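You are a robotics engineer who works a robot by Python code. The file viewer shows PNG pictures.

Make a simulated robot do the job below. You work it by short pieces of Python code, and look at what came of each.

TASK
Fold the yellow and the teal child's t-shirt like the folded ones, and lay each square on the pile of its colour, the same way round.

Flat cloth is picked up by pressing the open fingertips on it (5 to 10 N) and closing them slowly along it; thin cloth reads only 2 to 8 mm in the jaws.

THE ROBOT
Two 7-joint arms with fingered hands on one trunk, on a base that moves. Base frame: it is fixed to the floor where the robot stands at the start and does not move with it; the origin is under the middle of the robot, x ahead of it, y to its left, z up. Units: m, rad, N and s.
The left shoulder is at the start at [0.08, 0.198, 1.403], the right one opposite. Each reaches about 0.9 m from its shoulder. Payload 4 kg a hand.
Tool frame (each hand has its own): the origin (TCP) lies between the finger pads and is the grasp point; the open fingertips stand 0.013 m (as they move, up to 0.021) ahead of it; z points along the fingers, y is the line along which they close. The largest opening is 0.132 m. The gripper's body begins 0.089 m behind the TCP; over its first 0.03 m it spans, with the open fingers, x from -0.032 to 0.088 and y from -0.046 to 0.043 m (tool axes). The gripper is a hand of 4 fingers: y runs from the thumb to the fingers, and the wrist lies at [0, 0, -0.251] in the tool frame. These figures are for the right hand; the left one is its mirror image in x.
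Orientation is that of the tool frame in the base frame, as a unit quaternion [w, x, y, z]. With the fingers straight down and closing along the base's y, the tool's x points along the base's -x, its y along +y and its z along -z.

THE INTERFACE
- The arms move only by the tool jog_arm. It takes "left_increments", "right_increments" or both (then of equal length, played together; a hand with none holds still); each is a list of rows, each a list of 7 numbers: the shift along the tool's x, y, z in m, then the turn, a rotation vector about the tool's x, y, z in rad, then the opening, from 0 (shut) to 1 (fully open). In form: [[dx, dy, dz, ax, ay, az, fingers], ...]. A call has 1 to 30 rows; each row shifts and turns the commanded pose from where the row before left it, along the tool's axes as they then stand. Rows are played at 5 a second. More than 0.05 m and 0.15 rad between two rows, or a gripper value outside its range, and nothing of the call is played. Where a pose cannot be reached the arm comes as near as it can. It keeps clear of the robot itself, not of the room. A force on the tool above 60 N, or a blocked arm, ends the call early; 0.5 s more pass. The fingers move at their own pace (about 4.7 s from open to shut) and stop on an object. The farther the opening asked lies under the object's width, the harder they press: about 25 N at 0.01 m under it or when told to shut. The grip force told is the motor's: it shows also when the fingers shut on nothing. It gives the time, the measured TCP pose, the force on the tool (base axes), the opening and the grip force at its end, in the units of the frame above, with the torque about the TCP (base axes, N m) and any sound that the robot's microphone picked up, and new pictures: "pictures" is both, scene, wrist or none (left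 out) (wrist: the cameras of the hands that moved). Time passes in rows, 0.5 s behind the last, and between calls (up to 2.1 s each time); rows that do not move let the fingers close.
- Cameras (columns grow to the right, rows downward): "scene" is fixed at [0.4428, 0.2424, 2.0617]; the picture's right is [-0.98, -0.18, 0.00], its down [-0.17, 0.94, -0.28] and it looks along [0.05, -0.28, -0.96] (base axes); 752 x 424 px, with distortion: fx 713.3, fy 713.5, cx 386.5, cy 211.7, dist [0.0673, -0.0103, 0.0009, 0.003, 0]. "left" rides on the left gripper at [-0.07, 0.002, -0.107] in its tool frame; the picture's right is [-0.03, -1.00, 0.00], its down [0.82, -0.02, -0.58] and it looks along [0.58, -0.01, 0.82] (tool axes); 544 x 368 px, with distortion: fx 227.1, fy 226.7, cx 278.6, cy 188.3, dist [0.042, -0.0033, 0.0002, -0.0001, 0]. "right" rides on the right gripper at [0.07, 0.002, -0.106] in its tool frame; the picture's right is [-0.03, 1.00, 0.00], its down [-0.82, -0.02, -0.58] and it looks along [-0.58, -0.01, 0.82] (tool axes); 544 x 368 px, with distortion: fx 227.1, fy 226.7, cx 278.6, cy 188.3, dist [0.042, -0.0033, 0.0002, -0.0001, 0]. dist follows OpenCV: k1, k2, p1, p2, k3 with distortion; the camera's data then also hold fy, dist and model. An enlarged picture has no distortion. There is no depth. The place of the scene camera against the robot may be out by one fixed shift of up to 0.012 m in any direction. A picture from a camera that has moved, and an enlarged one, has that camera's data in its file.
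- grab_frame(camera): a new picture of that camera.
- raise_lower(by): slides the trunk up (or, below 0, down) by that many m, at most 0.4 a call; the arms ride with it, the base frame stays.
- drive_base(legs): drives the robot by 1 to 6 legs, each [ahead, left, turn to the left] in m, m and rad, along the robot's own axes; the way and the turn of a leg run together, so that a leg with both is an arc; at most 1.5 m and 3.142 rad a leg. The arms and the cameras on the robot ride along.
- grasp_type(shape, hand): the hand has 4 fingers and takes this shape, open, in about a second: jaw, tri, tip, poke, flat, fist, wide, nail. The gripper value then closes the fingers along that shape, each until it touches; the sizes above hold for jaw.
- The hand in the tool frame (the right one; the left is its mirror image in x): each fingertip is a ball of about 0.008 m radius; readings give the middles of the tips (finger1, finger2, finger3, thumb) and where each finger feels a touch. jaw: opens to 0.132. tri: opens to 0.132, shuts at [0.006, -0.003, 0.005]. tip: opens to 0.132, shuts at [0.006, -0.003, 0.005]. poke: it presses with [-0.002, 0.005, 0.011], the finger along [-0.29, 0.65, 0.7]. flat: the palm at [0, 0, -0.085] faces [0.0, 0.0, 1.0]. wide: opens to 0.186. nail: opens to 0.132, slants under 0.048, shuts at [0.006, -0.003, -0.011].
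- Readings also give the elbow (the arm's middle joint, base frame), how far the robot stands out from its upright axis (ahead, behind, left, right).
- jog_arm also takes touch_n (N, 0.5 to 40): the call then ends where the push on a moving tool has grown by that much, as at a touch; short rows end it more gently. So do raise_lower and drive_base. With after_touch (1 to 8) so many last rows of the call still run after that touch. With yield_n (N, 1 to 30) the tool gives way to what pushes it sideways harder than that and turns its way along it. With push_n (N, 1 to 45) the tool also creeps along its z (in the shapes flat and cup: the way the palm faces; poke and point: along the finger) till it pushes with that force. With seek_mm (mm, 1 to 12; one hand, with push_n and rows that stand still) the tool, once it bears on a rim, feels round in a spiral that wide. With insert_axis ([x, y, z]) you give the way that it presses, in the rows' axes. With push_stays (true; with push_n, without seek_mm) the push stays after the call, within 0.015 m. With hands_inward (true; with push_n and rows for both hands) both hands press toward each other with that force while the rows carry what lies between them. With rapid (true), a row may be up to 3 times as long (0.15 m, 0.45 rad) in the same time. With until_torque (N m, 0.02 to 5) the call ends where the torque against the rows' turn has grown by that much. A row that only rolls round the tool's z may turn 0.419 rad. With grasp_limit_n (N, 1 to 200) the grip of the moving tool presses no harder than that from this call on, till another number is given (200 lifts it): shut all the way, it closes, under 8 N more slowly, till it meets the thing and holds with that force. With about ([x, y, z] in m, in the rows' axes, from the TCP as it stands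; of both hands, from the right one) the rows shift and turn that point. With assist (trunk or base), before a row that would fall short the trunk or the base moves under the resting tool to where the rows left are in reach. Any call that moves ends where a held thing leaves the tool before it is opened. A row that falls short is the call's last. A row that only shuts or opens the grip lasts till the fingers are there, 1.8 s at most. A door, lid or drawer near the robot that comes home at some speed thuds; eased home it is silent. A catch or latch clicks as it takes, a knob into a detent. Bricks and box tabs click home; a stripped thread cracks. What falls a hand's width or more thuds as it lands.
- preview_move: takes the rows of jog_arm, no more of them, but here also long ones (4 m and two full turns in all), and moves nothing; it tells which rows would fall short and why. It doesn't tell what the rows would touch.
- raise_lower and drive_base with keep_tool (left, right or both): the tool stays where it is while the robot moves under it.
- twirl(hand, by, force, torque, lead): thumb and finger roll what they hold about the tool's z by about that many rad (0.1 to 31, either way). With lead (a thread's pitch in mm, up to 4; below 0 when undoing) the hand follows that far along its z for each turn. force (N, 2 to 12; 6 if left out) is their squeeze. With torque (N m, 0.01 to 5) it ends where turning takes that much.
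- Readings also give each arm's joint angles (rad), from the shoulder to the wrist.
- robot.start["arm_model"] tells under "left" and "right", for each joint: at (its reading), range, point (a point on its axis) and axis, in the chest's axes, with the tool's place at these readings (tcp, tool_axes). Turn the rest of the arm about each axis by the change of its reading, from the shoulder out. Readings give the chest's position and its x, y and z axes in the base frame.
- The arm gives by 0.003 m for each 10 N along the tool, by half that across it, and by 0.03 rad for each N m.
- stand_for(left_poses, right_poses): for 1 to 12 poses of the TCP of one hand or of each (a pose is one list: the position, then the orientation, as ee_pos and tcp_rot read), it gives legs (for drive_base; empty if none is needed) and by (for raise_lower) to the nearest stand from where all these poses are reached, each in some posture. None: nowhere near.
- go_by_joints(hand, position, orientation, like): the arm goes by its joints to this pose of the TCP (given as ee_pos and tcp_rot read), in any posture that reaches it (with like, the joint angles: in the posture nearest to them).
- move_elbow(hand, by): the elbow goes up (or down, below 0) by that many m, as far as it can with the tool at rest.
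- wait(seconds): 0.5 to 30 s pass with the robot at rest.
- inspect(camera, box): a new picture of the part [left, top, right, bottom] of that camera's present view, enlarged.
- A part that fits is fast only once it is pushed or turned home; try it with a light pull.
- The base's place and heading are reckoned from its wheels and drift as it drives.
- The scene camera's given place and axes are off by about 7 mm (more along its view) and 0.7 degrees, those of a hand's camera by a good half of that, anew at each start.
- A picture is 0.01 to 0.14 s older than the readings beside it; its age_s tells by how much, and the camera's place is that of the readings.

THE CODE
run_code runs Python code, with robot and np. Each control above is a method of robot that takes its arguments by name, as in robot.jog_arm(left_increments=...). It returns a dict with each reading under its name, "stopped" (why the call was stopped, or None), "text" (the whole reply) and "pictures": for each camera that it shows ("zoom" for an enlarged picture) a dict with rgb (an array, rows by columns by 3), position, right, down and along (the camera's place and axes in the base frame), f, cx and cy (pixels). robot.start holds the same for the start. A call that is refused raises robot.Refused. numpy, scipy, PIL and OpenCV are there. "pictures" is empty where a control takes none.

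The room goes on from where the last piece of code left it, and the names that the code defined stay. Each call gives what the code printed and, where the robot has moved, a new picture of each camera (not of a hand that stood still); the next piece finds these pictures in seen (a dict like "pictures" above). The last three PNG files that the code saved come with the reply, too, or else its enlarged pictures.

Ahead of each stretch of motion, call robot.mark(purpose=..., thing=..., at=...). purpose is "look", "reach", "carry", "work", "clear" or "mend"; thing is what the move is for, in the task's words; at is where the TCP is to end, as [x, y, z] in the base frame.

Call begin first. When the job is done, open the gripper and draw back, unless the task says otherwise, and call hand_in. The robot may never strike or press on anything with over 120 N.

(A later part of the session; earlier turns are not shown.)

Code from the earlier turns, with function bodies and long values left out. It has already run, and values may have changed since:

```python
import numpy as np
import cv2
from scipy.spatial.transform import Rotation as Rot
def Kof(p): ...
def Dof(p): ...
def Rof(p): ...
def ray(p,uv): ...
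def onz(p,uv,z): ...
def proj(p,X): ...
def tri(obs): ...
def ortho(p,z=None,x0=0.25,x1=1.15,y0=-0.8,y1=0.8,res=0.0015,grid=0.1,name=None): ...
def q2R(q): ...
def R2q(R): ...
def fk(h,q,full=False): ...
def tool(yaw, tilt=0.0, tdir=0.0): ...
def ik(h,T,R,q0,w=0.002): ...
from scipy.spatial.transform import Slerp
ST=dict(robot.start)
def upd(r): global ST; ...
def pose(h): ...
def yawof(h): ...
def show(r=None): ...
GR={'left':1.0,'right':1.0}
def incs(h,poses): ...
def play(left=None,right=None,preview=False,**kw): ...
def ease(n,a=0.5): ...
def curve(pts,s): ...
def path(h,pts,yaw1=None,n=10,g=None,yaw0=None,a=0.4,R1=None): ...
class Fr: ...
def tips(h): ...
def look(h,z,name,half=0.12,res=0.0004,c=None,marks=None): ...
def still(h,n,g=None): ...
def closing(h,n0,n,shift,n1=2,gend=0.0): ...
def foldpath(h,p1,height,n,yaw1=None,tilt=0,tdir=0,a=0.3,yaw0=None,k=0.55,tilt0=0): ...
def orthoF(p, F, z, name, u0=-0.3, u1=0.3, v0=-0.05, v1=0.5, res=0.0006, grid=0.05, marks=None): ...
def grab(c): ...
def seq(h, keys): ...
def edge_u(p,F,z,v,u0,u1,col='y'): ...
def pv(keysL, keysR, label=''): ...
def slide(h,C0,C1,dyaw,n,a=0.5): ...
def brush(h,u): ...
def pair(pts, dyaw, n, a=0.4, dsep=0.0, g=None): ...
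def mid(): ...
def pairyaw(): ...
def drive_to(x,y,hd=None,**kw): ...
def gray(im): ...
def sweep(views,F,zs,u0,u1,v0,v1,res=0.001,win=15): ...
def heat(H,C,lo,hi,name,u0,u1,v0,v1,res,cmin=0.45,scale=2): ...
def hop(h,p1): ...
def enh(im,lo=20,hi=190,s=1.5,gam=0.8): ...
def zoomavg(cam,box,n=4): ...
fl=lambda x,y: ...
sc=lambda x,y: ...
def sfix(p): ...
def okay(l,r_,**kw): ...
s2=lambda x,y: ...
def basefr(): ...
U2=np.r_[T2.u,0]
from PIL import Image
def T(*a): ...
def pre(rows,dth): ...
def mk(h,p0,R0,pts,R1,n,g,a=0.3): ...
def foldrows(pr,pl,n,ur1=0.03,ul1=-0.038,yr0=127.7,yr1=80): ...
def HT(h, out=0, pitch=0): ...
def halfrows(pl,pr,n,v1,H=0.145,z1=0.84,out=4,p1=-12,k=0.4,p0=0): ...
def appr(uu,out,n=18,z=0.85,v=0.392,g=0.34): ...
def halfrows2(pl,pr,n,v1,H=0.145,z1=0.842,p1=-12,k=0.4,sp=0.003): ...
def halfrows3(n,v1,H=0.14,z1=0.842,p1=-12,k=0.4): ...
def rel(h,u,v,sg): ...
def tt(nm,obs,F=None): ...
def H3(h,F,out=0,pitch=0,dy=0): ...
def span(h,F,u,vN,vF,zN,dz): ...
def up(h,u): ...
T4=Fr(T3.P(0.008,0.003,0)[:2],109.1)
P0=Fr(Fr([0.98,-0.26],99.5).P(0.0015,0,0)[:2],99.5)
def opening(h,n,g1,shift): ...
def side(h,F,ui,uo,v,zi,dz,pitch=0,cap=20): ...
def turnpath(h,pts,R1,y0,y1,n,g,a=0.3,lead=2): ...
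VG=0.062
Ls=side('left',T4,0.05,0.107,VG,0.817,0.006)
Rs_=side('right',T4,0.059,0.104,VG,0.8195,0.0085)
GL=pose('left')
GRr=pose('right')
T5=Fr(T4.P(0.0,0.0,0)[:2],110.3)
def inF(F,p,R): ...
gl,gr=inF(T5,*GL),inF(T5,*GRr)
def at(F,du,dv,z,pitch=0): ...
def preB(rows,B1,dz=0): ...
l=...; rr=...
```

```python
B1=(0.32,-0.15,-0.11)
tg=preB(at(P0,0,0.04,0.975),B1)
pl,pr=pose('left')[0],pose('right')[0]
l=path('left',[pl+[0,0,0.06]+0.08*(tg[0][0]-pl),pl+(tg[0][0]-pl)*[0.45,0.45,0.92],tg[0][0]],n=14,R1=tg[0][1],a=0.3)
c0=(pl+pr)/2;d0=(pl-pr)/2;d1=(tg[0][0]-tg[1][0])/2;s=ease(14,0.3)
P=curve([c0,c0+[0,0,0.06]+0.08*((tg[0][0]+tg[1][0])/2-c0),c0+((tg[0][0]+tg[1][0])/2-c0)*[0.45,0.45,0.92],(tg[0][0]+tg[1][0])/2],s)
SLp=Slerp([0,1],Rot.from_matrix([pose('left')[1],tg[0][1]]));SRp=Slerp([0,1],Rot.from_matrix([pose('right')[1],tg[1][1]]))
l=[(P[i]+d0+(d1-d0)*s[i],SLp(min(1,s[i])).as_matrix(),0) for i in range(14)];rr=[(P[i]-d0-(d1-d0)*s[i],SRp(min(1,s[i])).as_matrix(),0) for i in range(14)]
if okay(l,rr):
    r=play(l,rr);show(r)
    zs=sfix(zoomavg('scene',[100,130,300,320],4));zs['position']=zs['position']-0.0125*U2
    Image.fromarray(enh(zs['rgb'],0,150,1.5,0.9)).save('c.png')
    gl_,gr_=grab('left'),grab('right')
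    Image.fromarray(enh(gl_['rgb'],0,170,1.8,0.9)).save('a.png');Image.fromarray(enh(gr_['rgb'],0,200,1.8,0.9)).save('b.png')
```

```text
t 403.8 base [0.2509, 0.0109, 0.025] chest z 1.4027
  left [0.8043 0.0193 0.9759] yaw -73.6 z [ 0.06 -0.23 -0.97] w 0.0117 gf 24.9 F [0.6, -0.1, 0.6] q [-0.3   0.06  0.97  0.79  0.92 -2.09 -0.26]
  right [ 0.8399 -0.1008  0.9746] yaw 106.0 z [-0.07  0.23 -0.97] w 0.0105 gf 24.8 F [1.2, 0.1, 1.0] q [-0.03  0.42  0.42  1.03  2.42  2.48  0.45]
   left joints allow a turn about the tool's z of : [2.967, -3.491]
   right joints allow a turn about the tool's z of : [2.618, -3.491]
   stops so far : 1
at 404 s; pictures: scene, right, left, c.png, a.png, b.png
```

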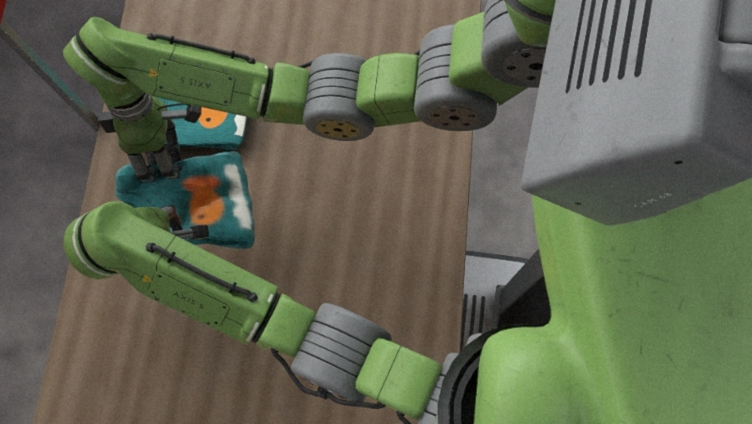

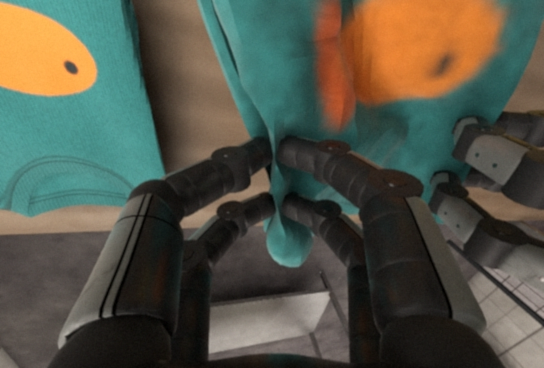

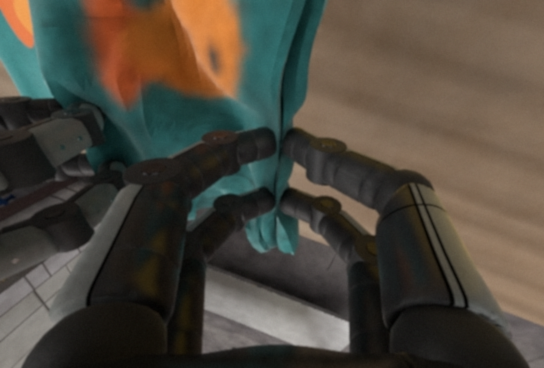

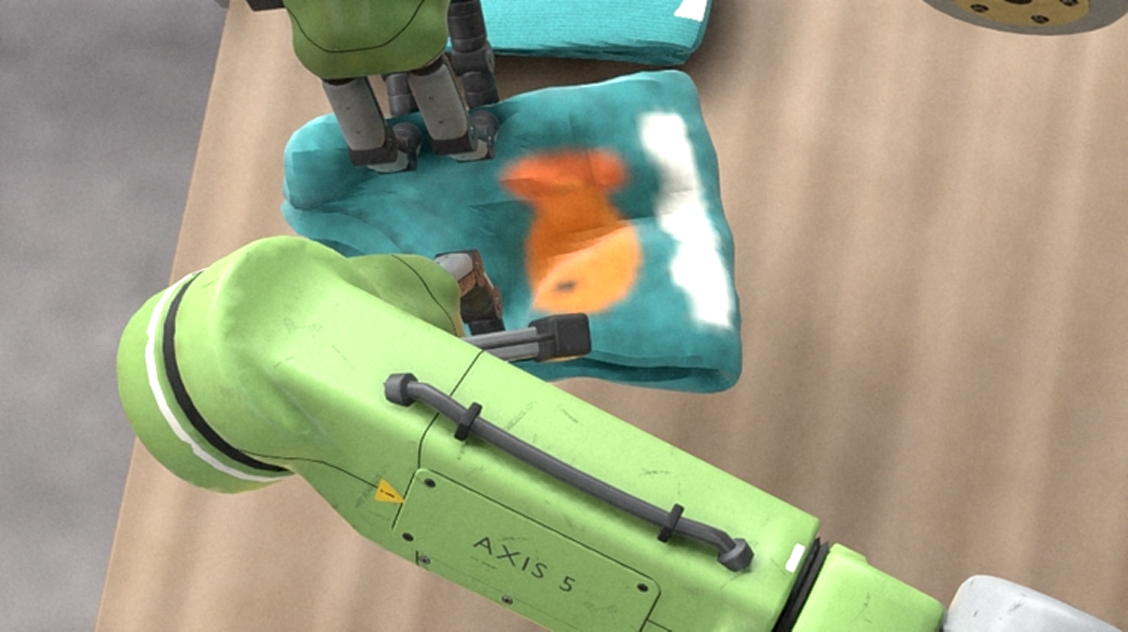

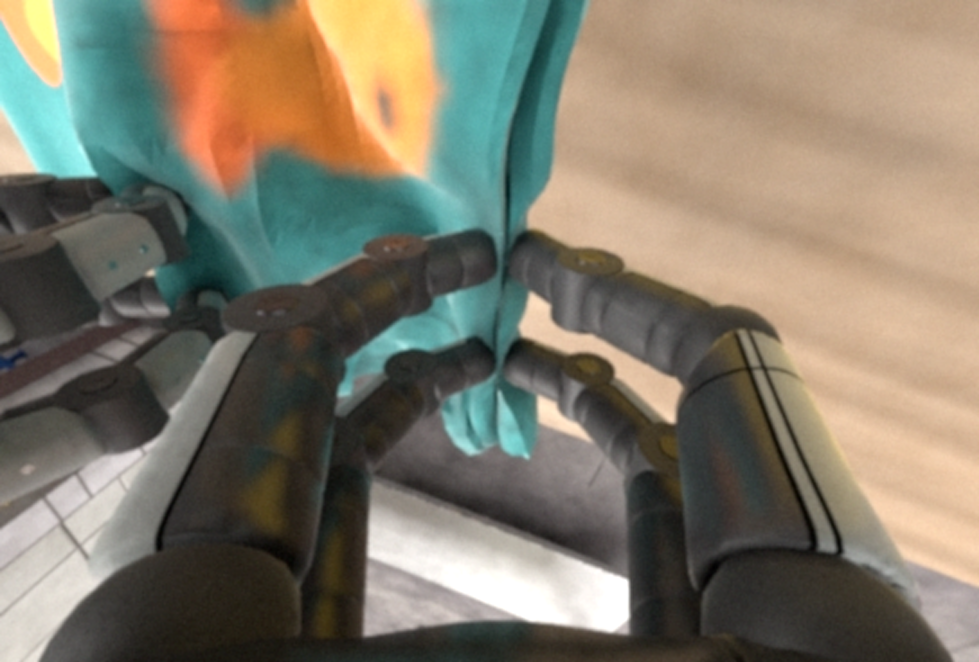

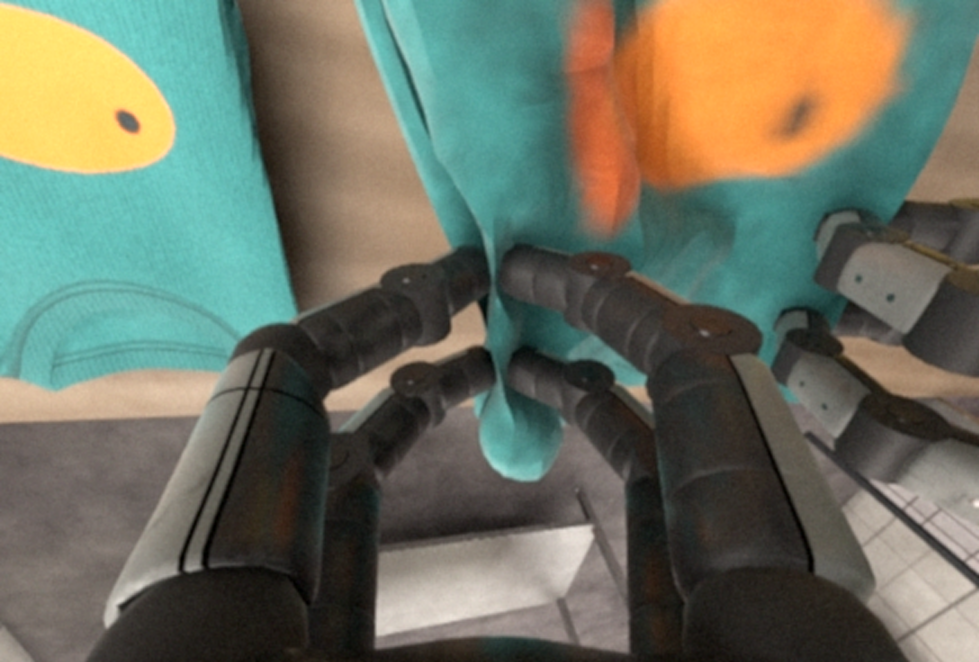

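```python
orthoF(gr_,P0,0.835,'a.png',-0.12,0.14,-0.06,0.2,res=0.0004,grid=0.02)
r=drive_to(*B1);show(r)
zs=sfix(zoomavg('scene',[60,0,300,200],5));zs['position']=zs['position']-0.0125*U2
im=enh(zs['rgb'],0,150,1.6,0.9);tp=np.array(list(tips('right'))+list(tips('left')))
for q in proj(zs,tp):cv2.circle(im,(int(q[0]*1.6),int(q[1]*1.6)),int(0.008/1.2*zs['f']*1.6),(255,255,0),1)
Image.fromarray(im).save('c.png')
o1=orthoF(grab('left'),P0,0.835,'l.png',-0.14,0.14,-0.06,0.2,res=0.0005,grid=0.02);o2=orthoF(grab('right'),P0,0.835,'r.png',-0.14,0.14,-0.06,0.2,res=0.0005,grid=0.02)
Image.fromarray(np.hstack([np.array(Image.open('l.png')),np.array(Image.open('r.png'))])).save('b.png')
Image.open('a.png').save('a.png');Image.open('c.png').save('c.png')
```

```text
t 406.2 base [0.3065, -0.15, -0.104] chest z 1.4027
  left [ 0.8575 -0.2163  0.9757] yaw -81.2 z [ 0.03 -0.23 -0.97] w 0.0117 gf 25.1 F [1.3, 0.2, 1.0] q [-0.3   0.07  0.97  0.79  0.92 -2.09 -0.26]
  right [ 0.8757 -0.3402  0.9738] yaw 98.3 z [-0.04  0.24 -0.97] w 0.0105 gf 25.1 F [0.2, -0.2, 0.0] q [-0.03  0.42  0.42  1.04  2.42  2.48  0.45]
   stops so far : 1
at 407 s; pictures: scene, right, left, b.png, a.png, c.png
```

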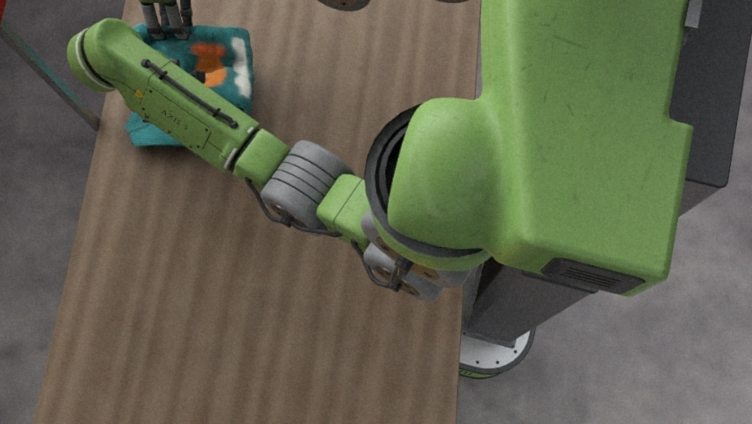

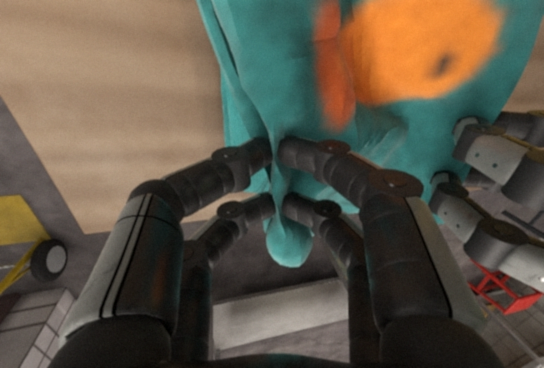

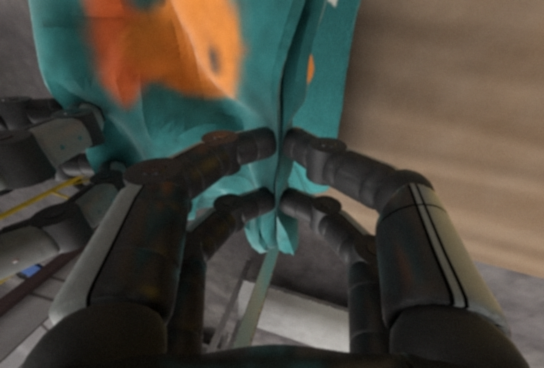

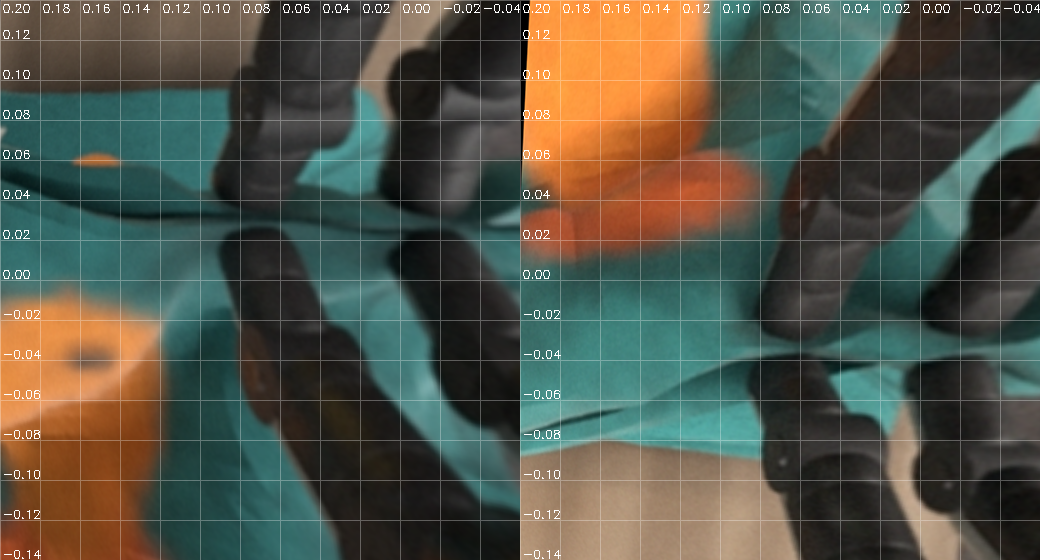

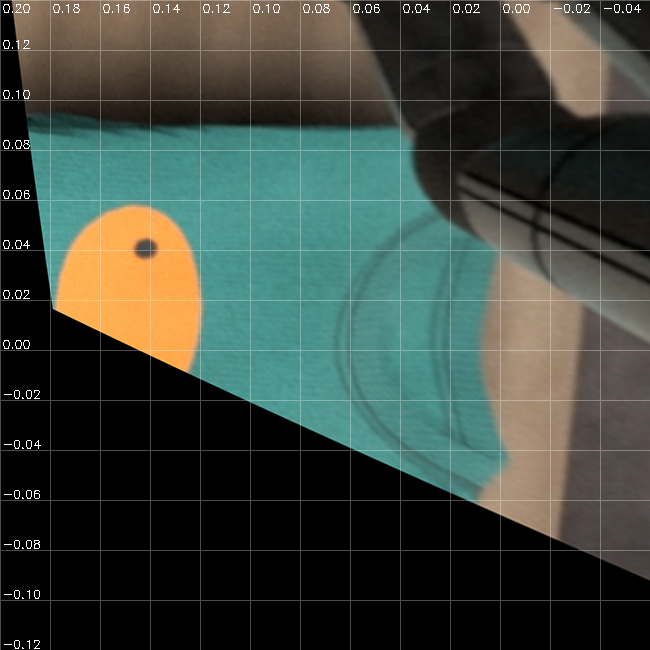

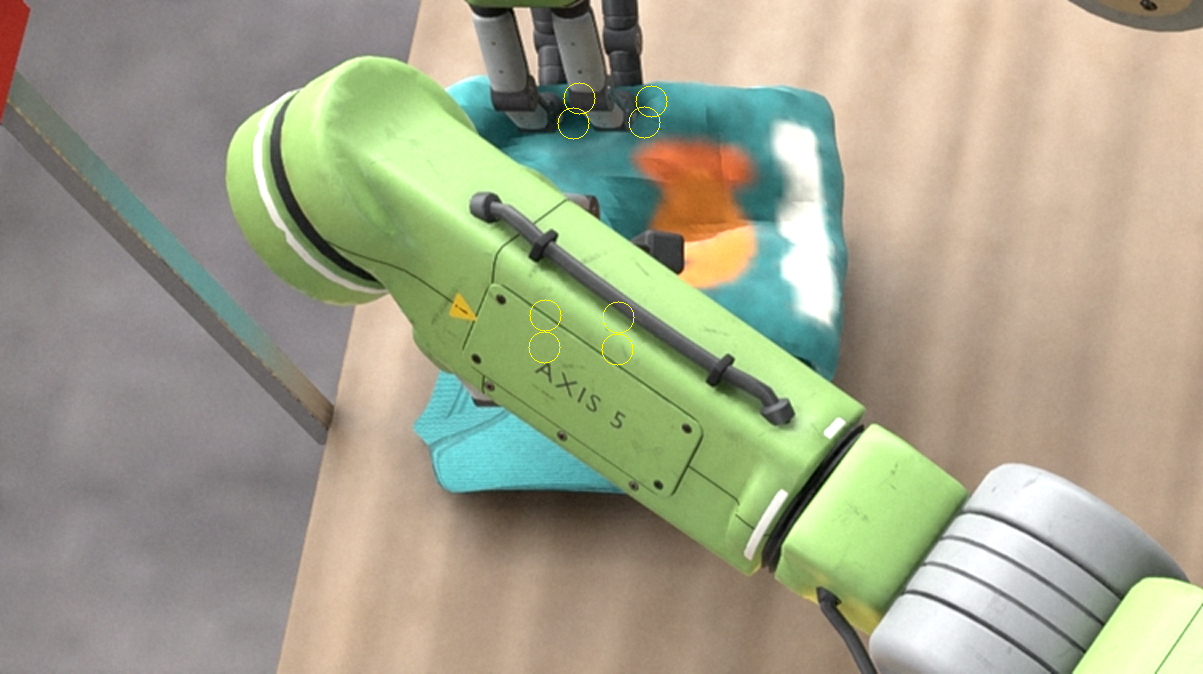

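```python
P1=Fr(P0.P(0.003,0.016,0)[:2],100.0);UP=np.r_[P1.u[:2],0];VP=np.r_[P1.v[:2],0]
def pairto(keys,n,sp=0,a=0.3):
    pl,pr=pose('left'),pose('right');c0=(pl[0]+pr[0])/2;d0=(pl[0]-pr[0])/2;e=keys[-1];d1=(e[0][0]-e[1][0])/2;d1=d1*(1+sp/np.linalg.norm(d1))
    s=ease(n,a);P=curve([c0]+[(k[0][0]+k[1][0])/2 for k in keys],s)
    A=Slerp([0,1],Rot.from_matrix([pl[1],e[0][1]]));B=Slerp([0,1],Rot.from_matrix([pr[1],e[1][1]]));w=np.minimum(1,s*1.8)
    return [(P[i]+d0+(d1-d0)*w[i],A(w[i]).as_matrix(),GR['left']) for i in range(n)],[(P[i]-d0-(d1-d0)*w[i],B(w[i]).as_matrix(),GR['right']) for i in range(n)]
l,rr=pairto([at(P1,0,0.024,0.935),at(P1,0,0.013,0.908),at(P1,0,0.002,0.89),at(P1,0,0.0,0.876)],12,sp=0.002)
if okay(l,rr):
    r=play(l,rr);show(r)
    zs=sfix(zoomavg('scene',[90,20,290,180],5));zs['position']=zs['position']-0.0125*U2
    Image.fromarray(enh(zs['rgb'],0,150,1.6,0.9)).save('c.png')
    Image.fromarray(enh(grab('left')['rgb'],0,170,1.8,0.9)).save('a.png');Image.fromarray(enh(grab('right')['rgb'],0,200,1.8,0.9)).save('b.png')
```

```text
t 409.6 base [0.3064, -0.1498, -0.104] chest z 1.4027
  left [ 0.8921 -0.2058  0.8761] yaw -81.2 z [ 0.03 -0.24 -0.97] w 0.0117 gf 24.5 F [0.5, 1.1, 0.3] q [-0.26  0.3   0.6   0.65  0.74 -1.71 -0.54]
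  right [ 0.9125 -0.333   0.8766] yaw 98.9 z [-0.03  0.23 -0.97] w 0.0105 gf 24.8 F [1.2, -0.4, -0.1] q [-0.04  0.71  0.05  0.74  2.77  1.88  0.74]
   left joints allow a turn about the tool's z of : [2.443, -3.665]
   right joints allow a turn about the tool's z of : [2.269, -3.665]
   stops so far : 1
at 410 s; pictures: scene, right, left, c.png, a.png, b.png
```

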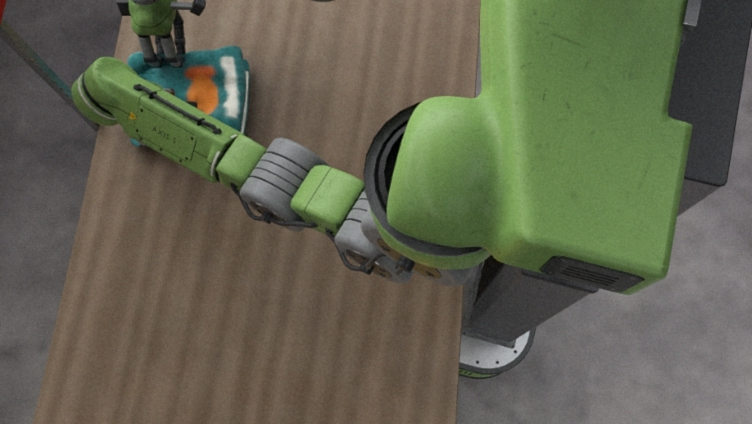

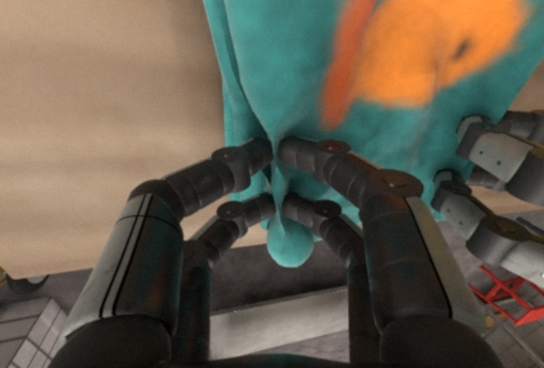

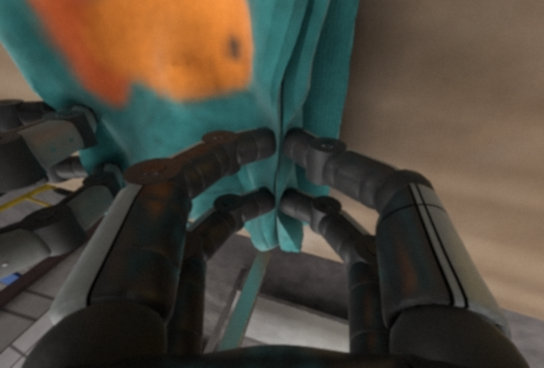

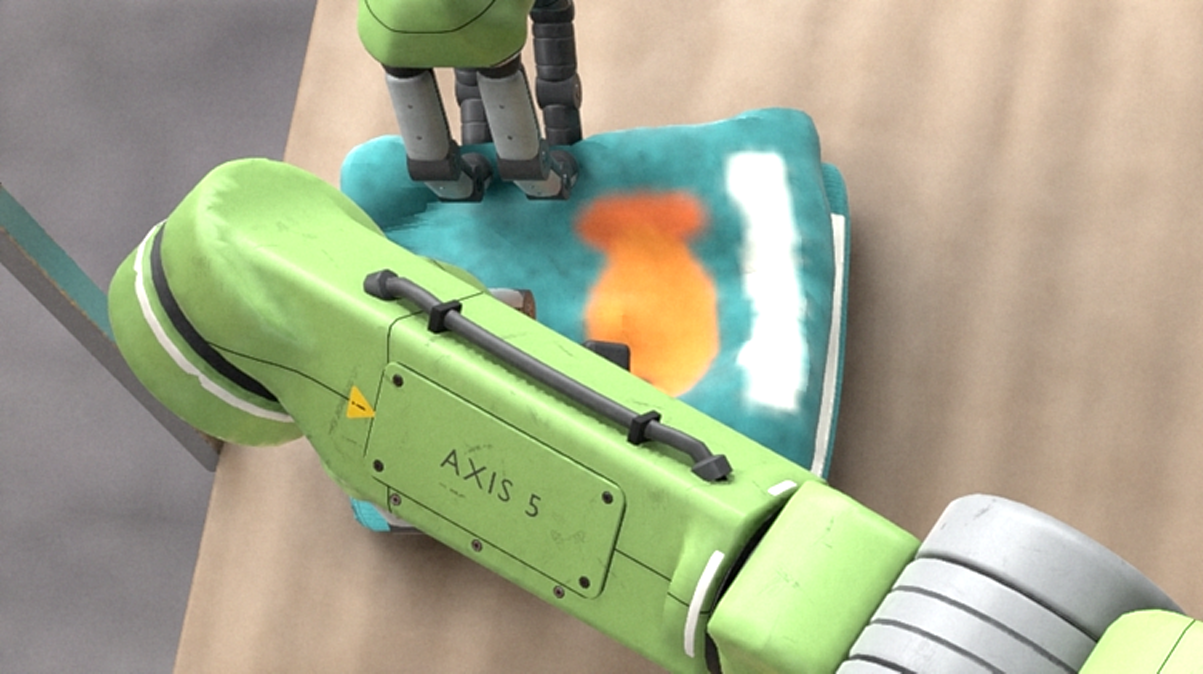

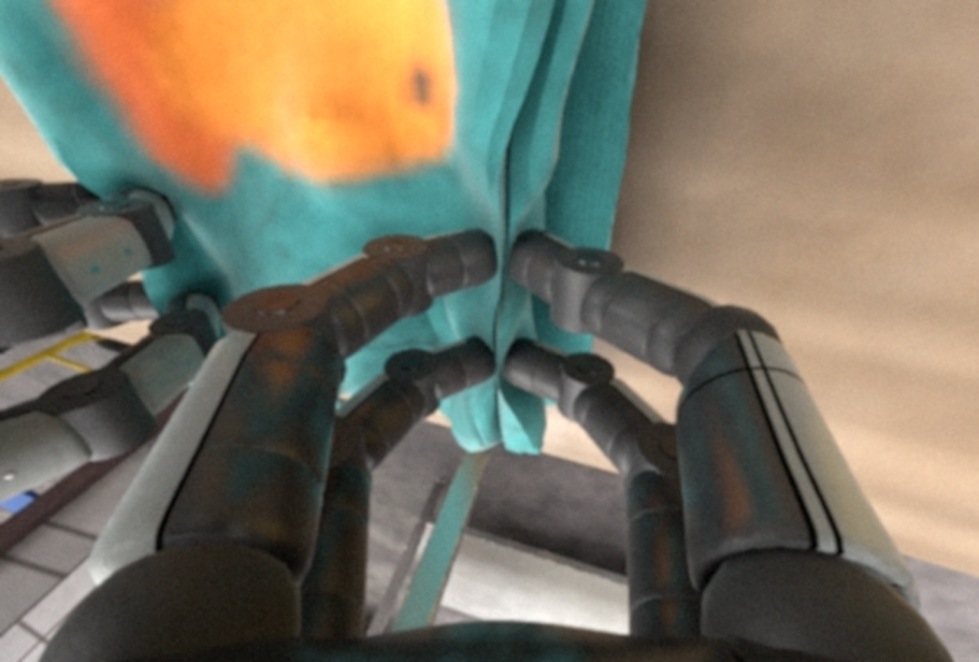

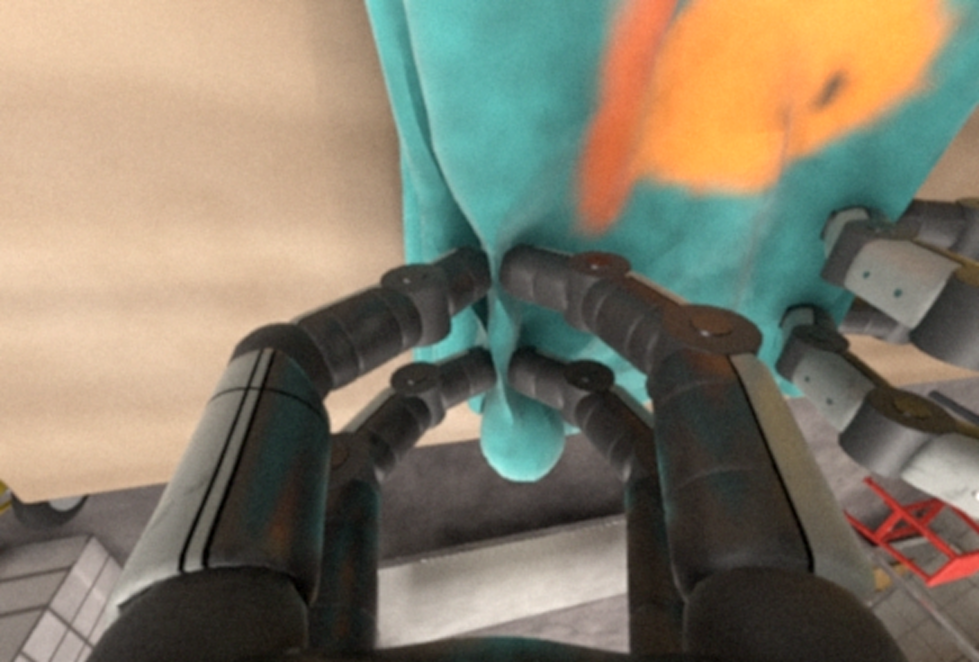

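```python
PS=Fr([0.98,-0.26],99.5)
def scn(n=5,box=[90,20,290,180]):
    z=sfix(zoomavg('scene',box,n));z['position']=z['position']-0.01*U2;return z
def overlay(z,zz,name):
    orthoF(z,PS,zz,name,-0.14,0.14,-0.06,0.25,res=0.0003,grid=0.02)
    im=np.array(Image.open(name))
    pts=[(0.093,0.003),(0.067,-0.012),(0.055,-0.021),(0.005,-0.009),(-0.044,-0.021),(-0.055,-0.011),(-0.087,0.003),(-0.087,0.195),(-0.06,0.202),(0.07,0.203),(0.092,0.195)]
    cv2.polylines(im,[np.array([[(0.25-v)/0.0003,(0.14-u)/0.0003] for u,v in pts],np.int32)],True,(255,0,0),1)
    Image.fromarray(im).save(name)
overlay(scn(),0.86,'c.png')
orthoF(grab('left'),P1,0.84,'l.png',-0.02,0.14,-0.04,0.16,res=0.0003,grid=0.02,marks=tips('left'))
orthoF(grab('right'),P1,0.84,'r.png',-0.14,0.02,-0.04,0.16,res=0.0003,grid=0.02,marks=tips('right'))
```

```text
at 411 s; pictures: c.png, l.png, r.png
```

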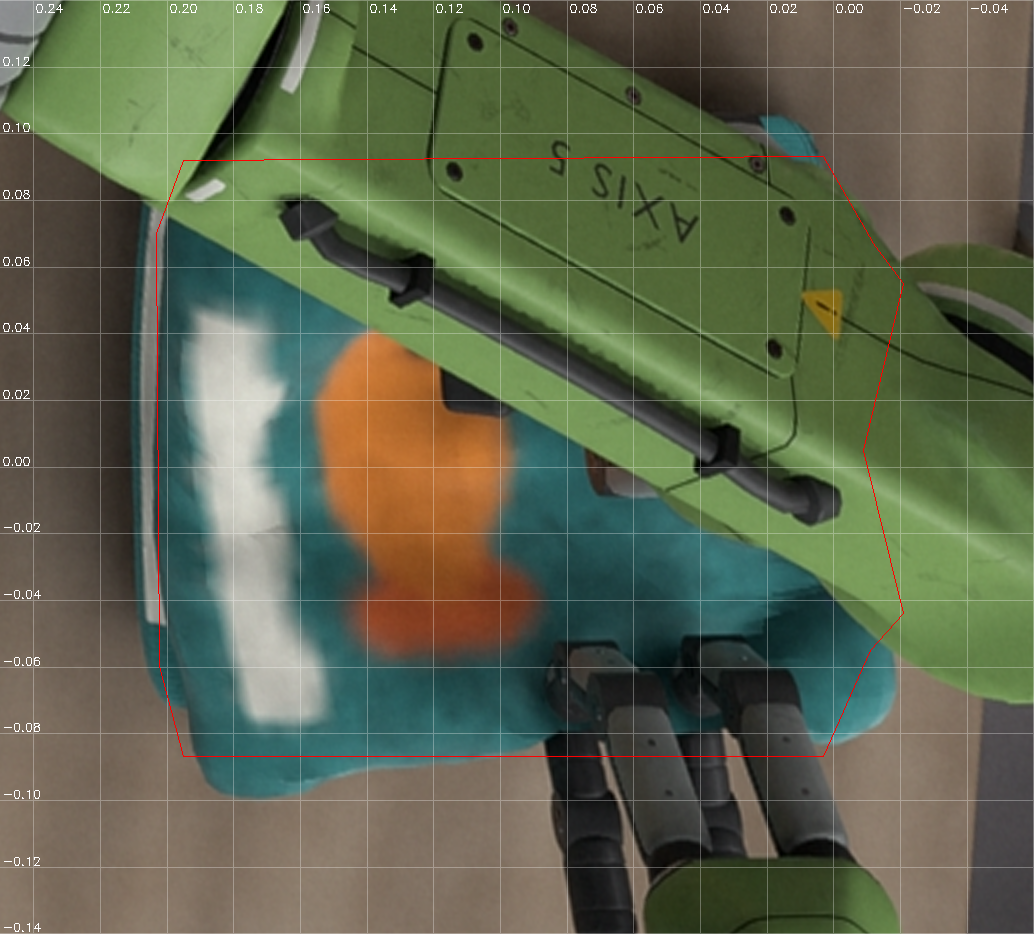

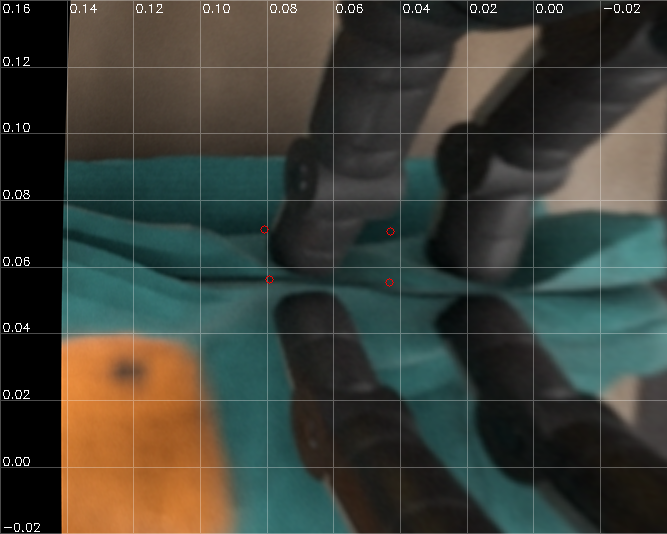

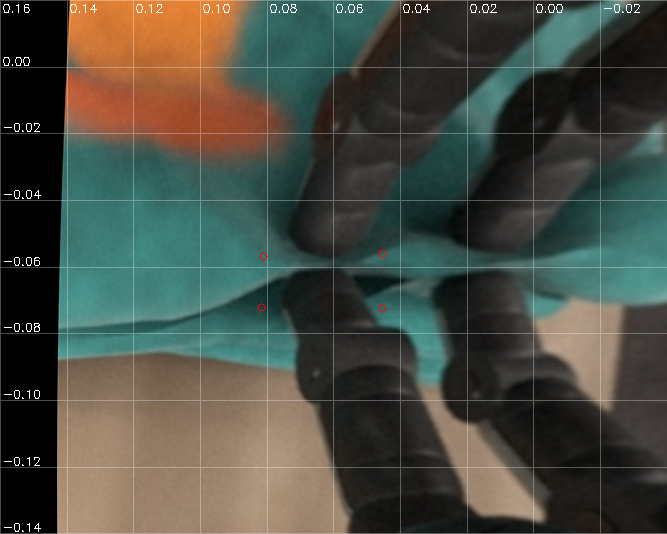

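```python
c=P1.P(0.004,0.063,0)[:2];P2=Fr([0,0],96.5);P2=Fr(c-P2.P(0,0.062,0)[:2],96.5)
l,rr=pairto([at(P2,0,0.0,0.884),at(P2,0,0.0,0.866)],9,sp=0.002)
if okay(l,rr):
    r=play(l,rr);show(r)
    overlay(scn(),0.865,'c.png')
    orthoF(grab('left'),P1,0.84,'l.png',-0.02,0.14,-0.04,0.16,res=0.0003,grid=0.02,marks=tips('left'))
    orthoF(grab('right'),P1,0.84,'r.png',-0.14,0.02,-0.04,0.16,res=0.0003,grid=0.02,marks=tips('right'))
    print(np.round([np.r_[P1.inv(t),t[2]] for t in list(tips('left'))+list(tips('right'))],4))
```

```text
t 412.9 base [0.3064, -0.1498, -0.104] chest z 1.4027
  left [ 0.8948 -0.2037  0.8669] yaw -84.1 z [ 0.02 -0.24 -0.97] w 0.0117 gf 24.8 F [0.1, 1.7, 1.8] q [-0.25  0.35  0.55  0.61  0.73 -1.69 -0.62]
  right [ 0.9073 -0.3316  0.8664] yaw 95.3 z [-0.03  0.24 -0.97] w 0.0105 gf 24.8 F [-0.4, -0.3, 3.1] q [-0.04  0.69  0.04  0.75  2.79  1.86  0.81]
   left joints allow a turn about the tool's z of : [2.443, -3.665]
   right joints allow a turn about the tool's z of : [2.094, -3.84]
   stops so far : 1
[[ 0.0586  0.0766  0.8667]
 [ 0.056   0.0407  0.8668]
 [ 0.0713  0.0395  0.8633]
 [ 0.0739  0.0772  0.8622]
 [-0.0536  0.0853  0.8664]
 [-0.0549  0.0495  0.866 ]
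 [-0.0715  0.0508  0.8621]
 [-0.0687  0.0869  0.8609]]
at 413 s; pictures: scene, right, left, c.png, l.png, r.png
```

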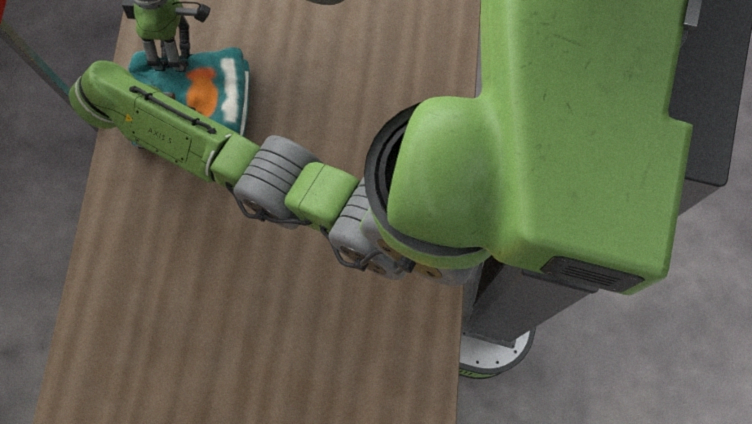

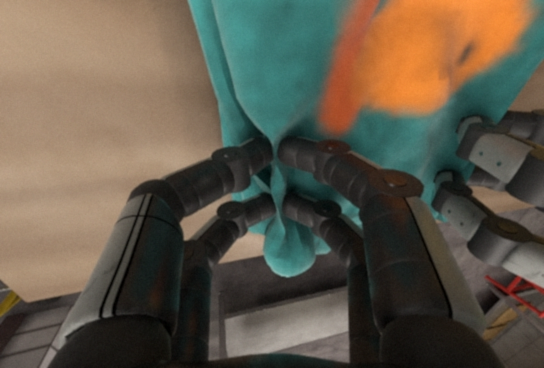

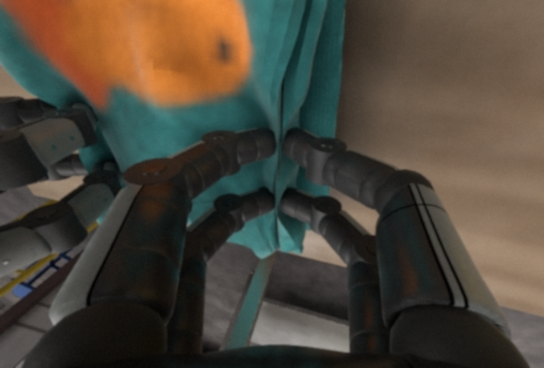

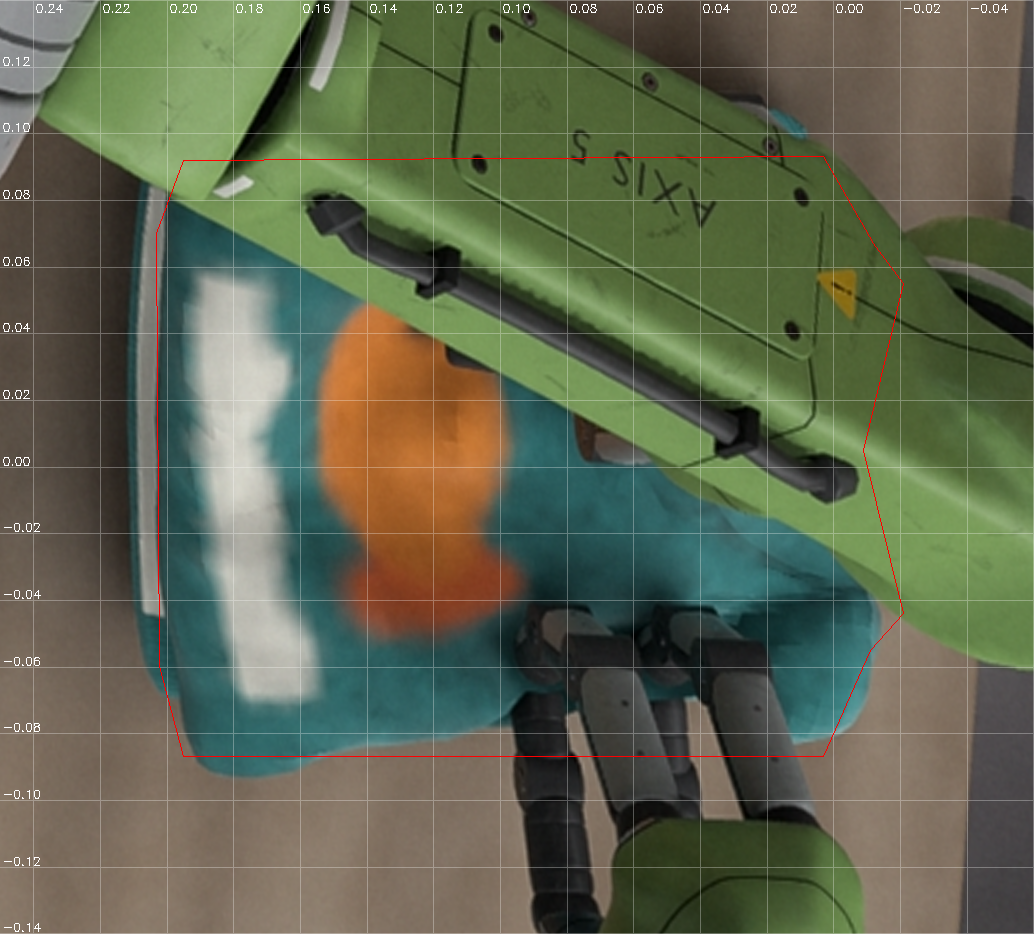

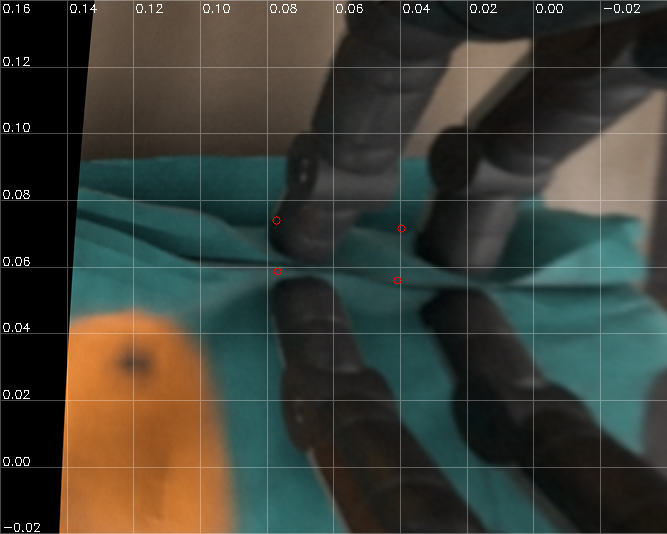

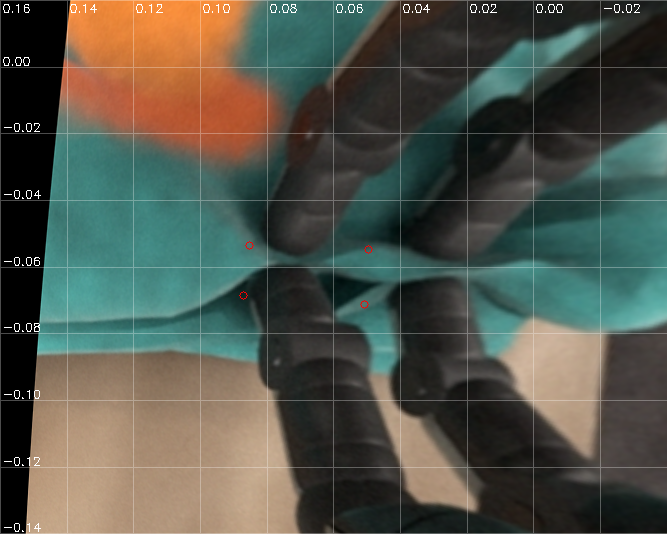

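```python
def relside(h,F,n,span1,dz1,zi=None):
    t=np.array(tips(h));q=np.array([np.r_[F.inv(x),x[2]] for x in t]);sg=1 if h=='left' else -1
    o=np.argsort(sg*q[:,0]);I=q[o[:2]].mean(0);O=q[o[2:]].mean(0)
    ui=sg*I[0];u0=sg*O[0];dz0=I[2]-O[2];zi_=I[2]
    return [side(h,F,ui,u0+(ui+span1-u0)*i/n,I[1],zi_+((zi-zi_)*i/n if zi else 0),dz0+(dz1-dz0)*i/n,cap=14) for i in range(1,n+1)]
l=relside('left',P2,9,0.056,0.003,0.865);rr=relside('right',P2,9,0.052,0.003,0.866)
print(np.round(l[0][0]-pose('left')[0],4),np.round(rr[0][0]-pose('right')[0],4),l[0][2],l[-1][2])
if okay(l,rr):
    robot.mark(purpose='clear',thing="teal t-shirt on its pile",at=[float(x) for x in rr[-1][0]])
    r=play(l,rr);show(r)
    overlay(scn(),0.865,'c.png')
    Image.fromarray(enh(grab('left')['rgb'],0,170,1.8,0.9)).save('a.png');Image.fromarray(enh(grab('right')['rgb'],0,200,1.8,0.9)).save('b.png')
    print(np.round([np.r_[P1.inv(t),t[2]] for t in list(tips('left'))+list(tips('right'))],4))
```

```text
[-0.0003  0.0025  0.0026] [ 0.0005 -0.0027  0.0024] 0.03177699602951322 0.3036386331154531
t 415.2 base [0.3064, -0.1498, -0.104] chest z 1.4027
  left [ 0.8926 -0.184   0.8683] yaw -83.5 z [ 0.01 -0.06 -1.  ] w 0.0406 gf 0.0 F [1.2, 1.0, 0.8] q [-0.3   0.39  0.55  0.56  0.6  -1.78 -0.5 ]
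  right [ 0.9091 -0.349   0.8691] yaw 96.3 z [-0.    0.06 -1.  ] w 0.0371 gf 0.0 F [-0.2, 0.0, 0.6] q [-0.09  0.63  0.09  0.82  2.6   1.88  0.84]
   left joints allow a turn about the tool's z of : [2.443, -3.491]
   right joints allow a turn about the tool's z of : [2.094, -3.84]
   stops so far : 1
[[ 0.0581  0.0763  0.8645]
 [ 0.0557  0.0403  0.865 ]
 [ 0.1117  0.0374  0.8617]
 [ 0.1134  0.0745  0.8616]
 [-0.0493  0.0856  0.8657]
 [-0.0552  0.0491  0.866 ]
 [-0.1064  0.0529  0.8623]
 [-0.1045  0.0892  0.8614]]
at 415 s; pictures: scene, right, left, c.png, a.png, b.png
```

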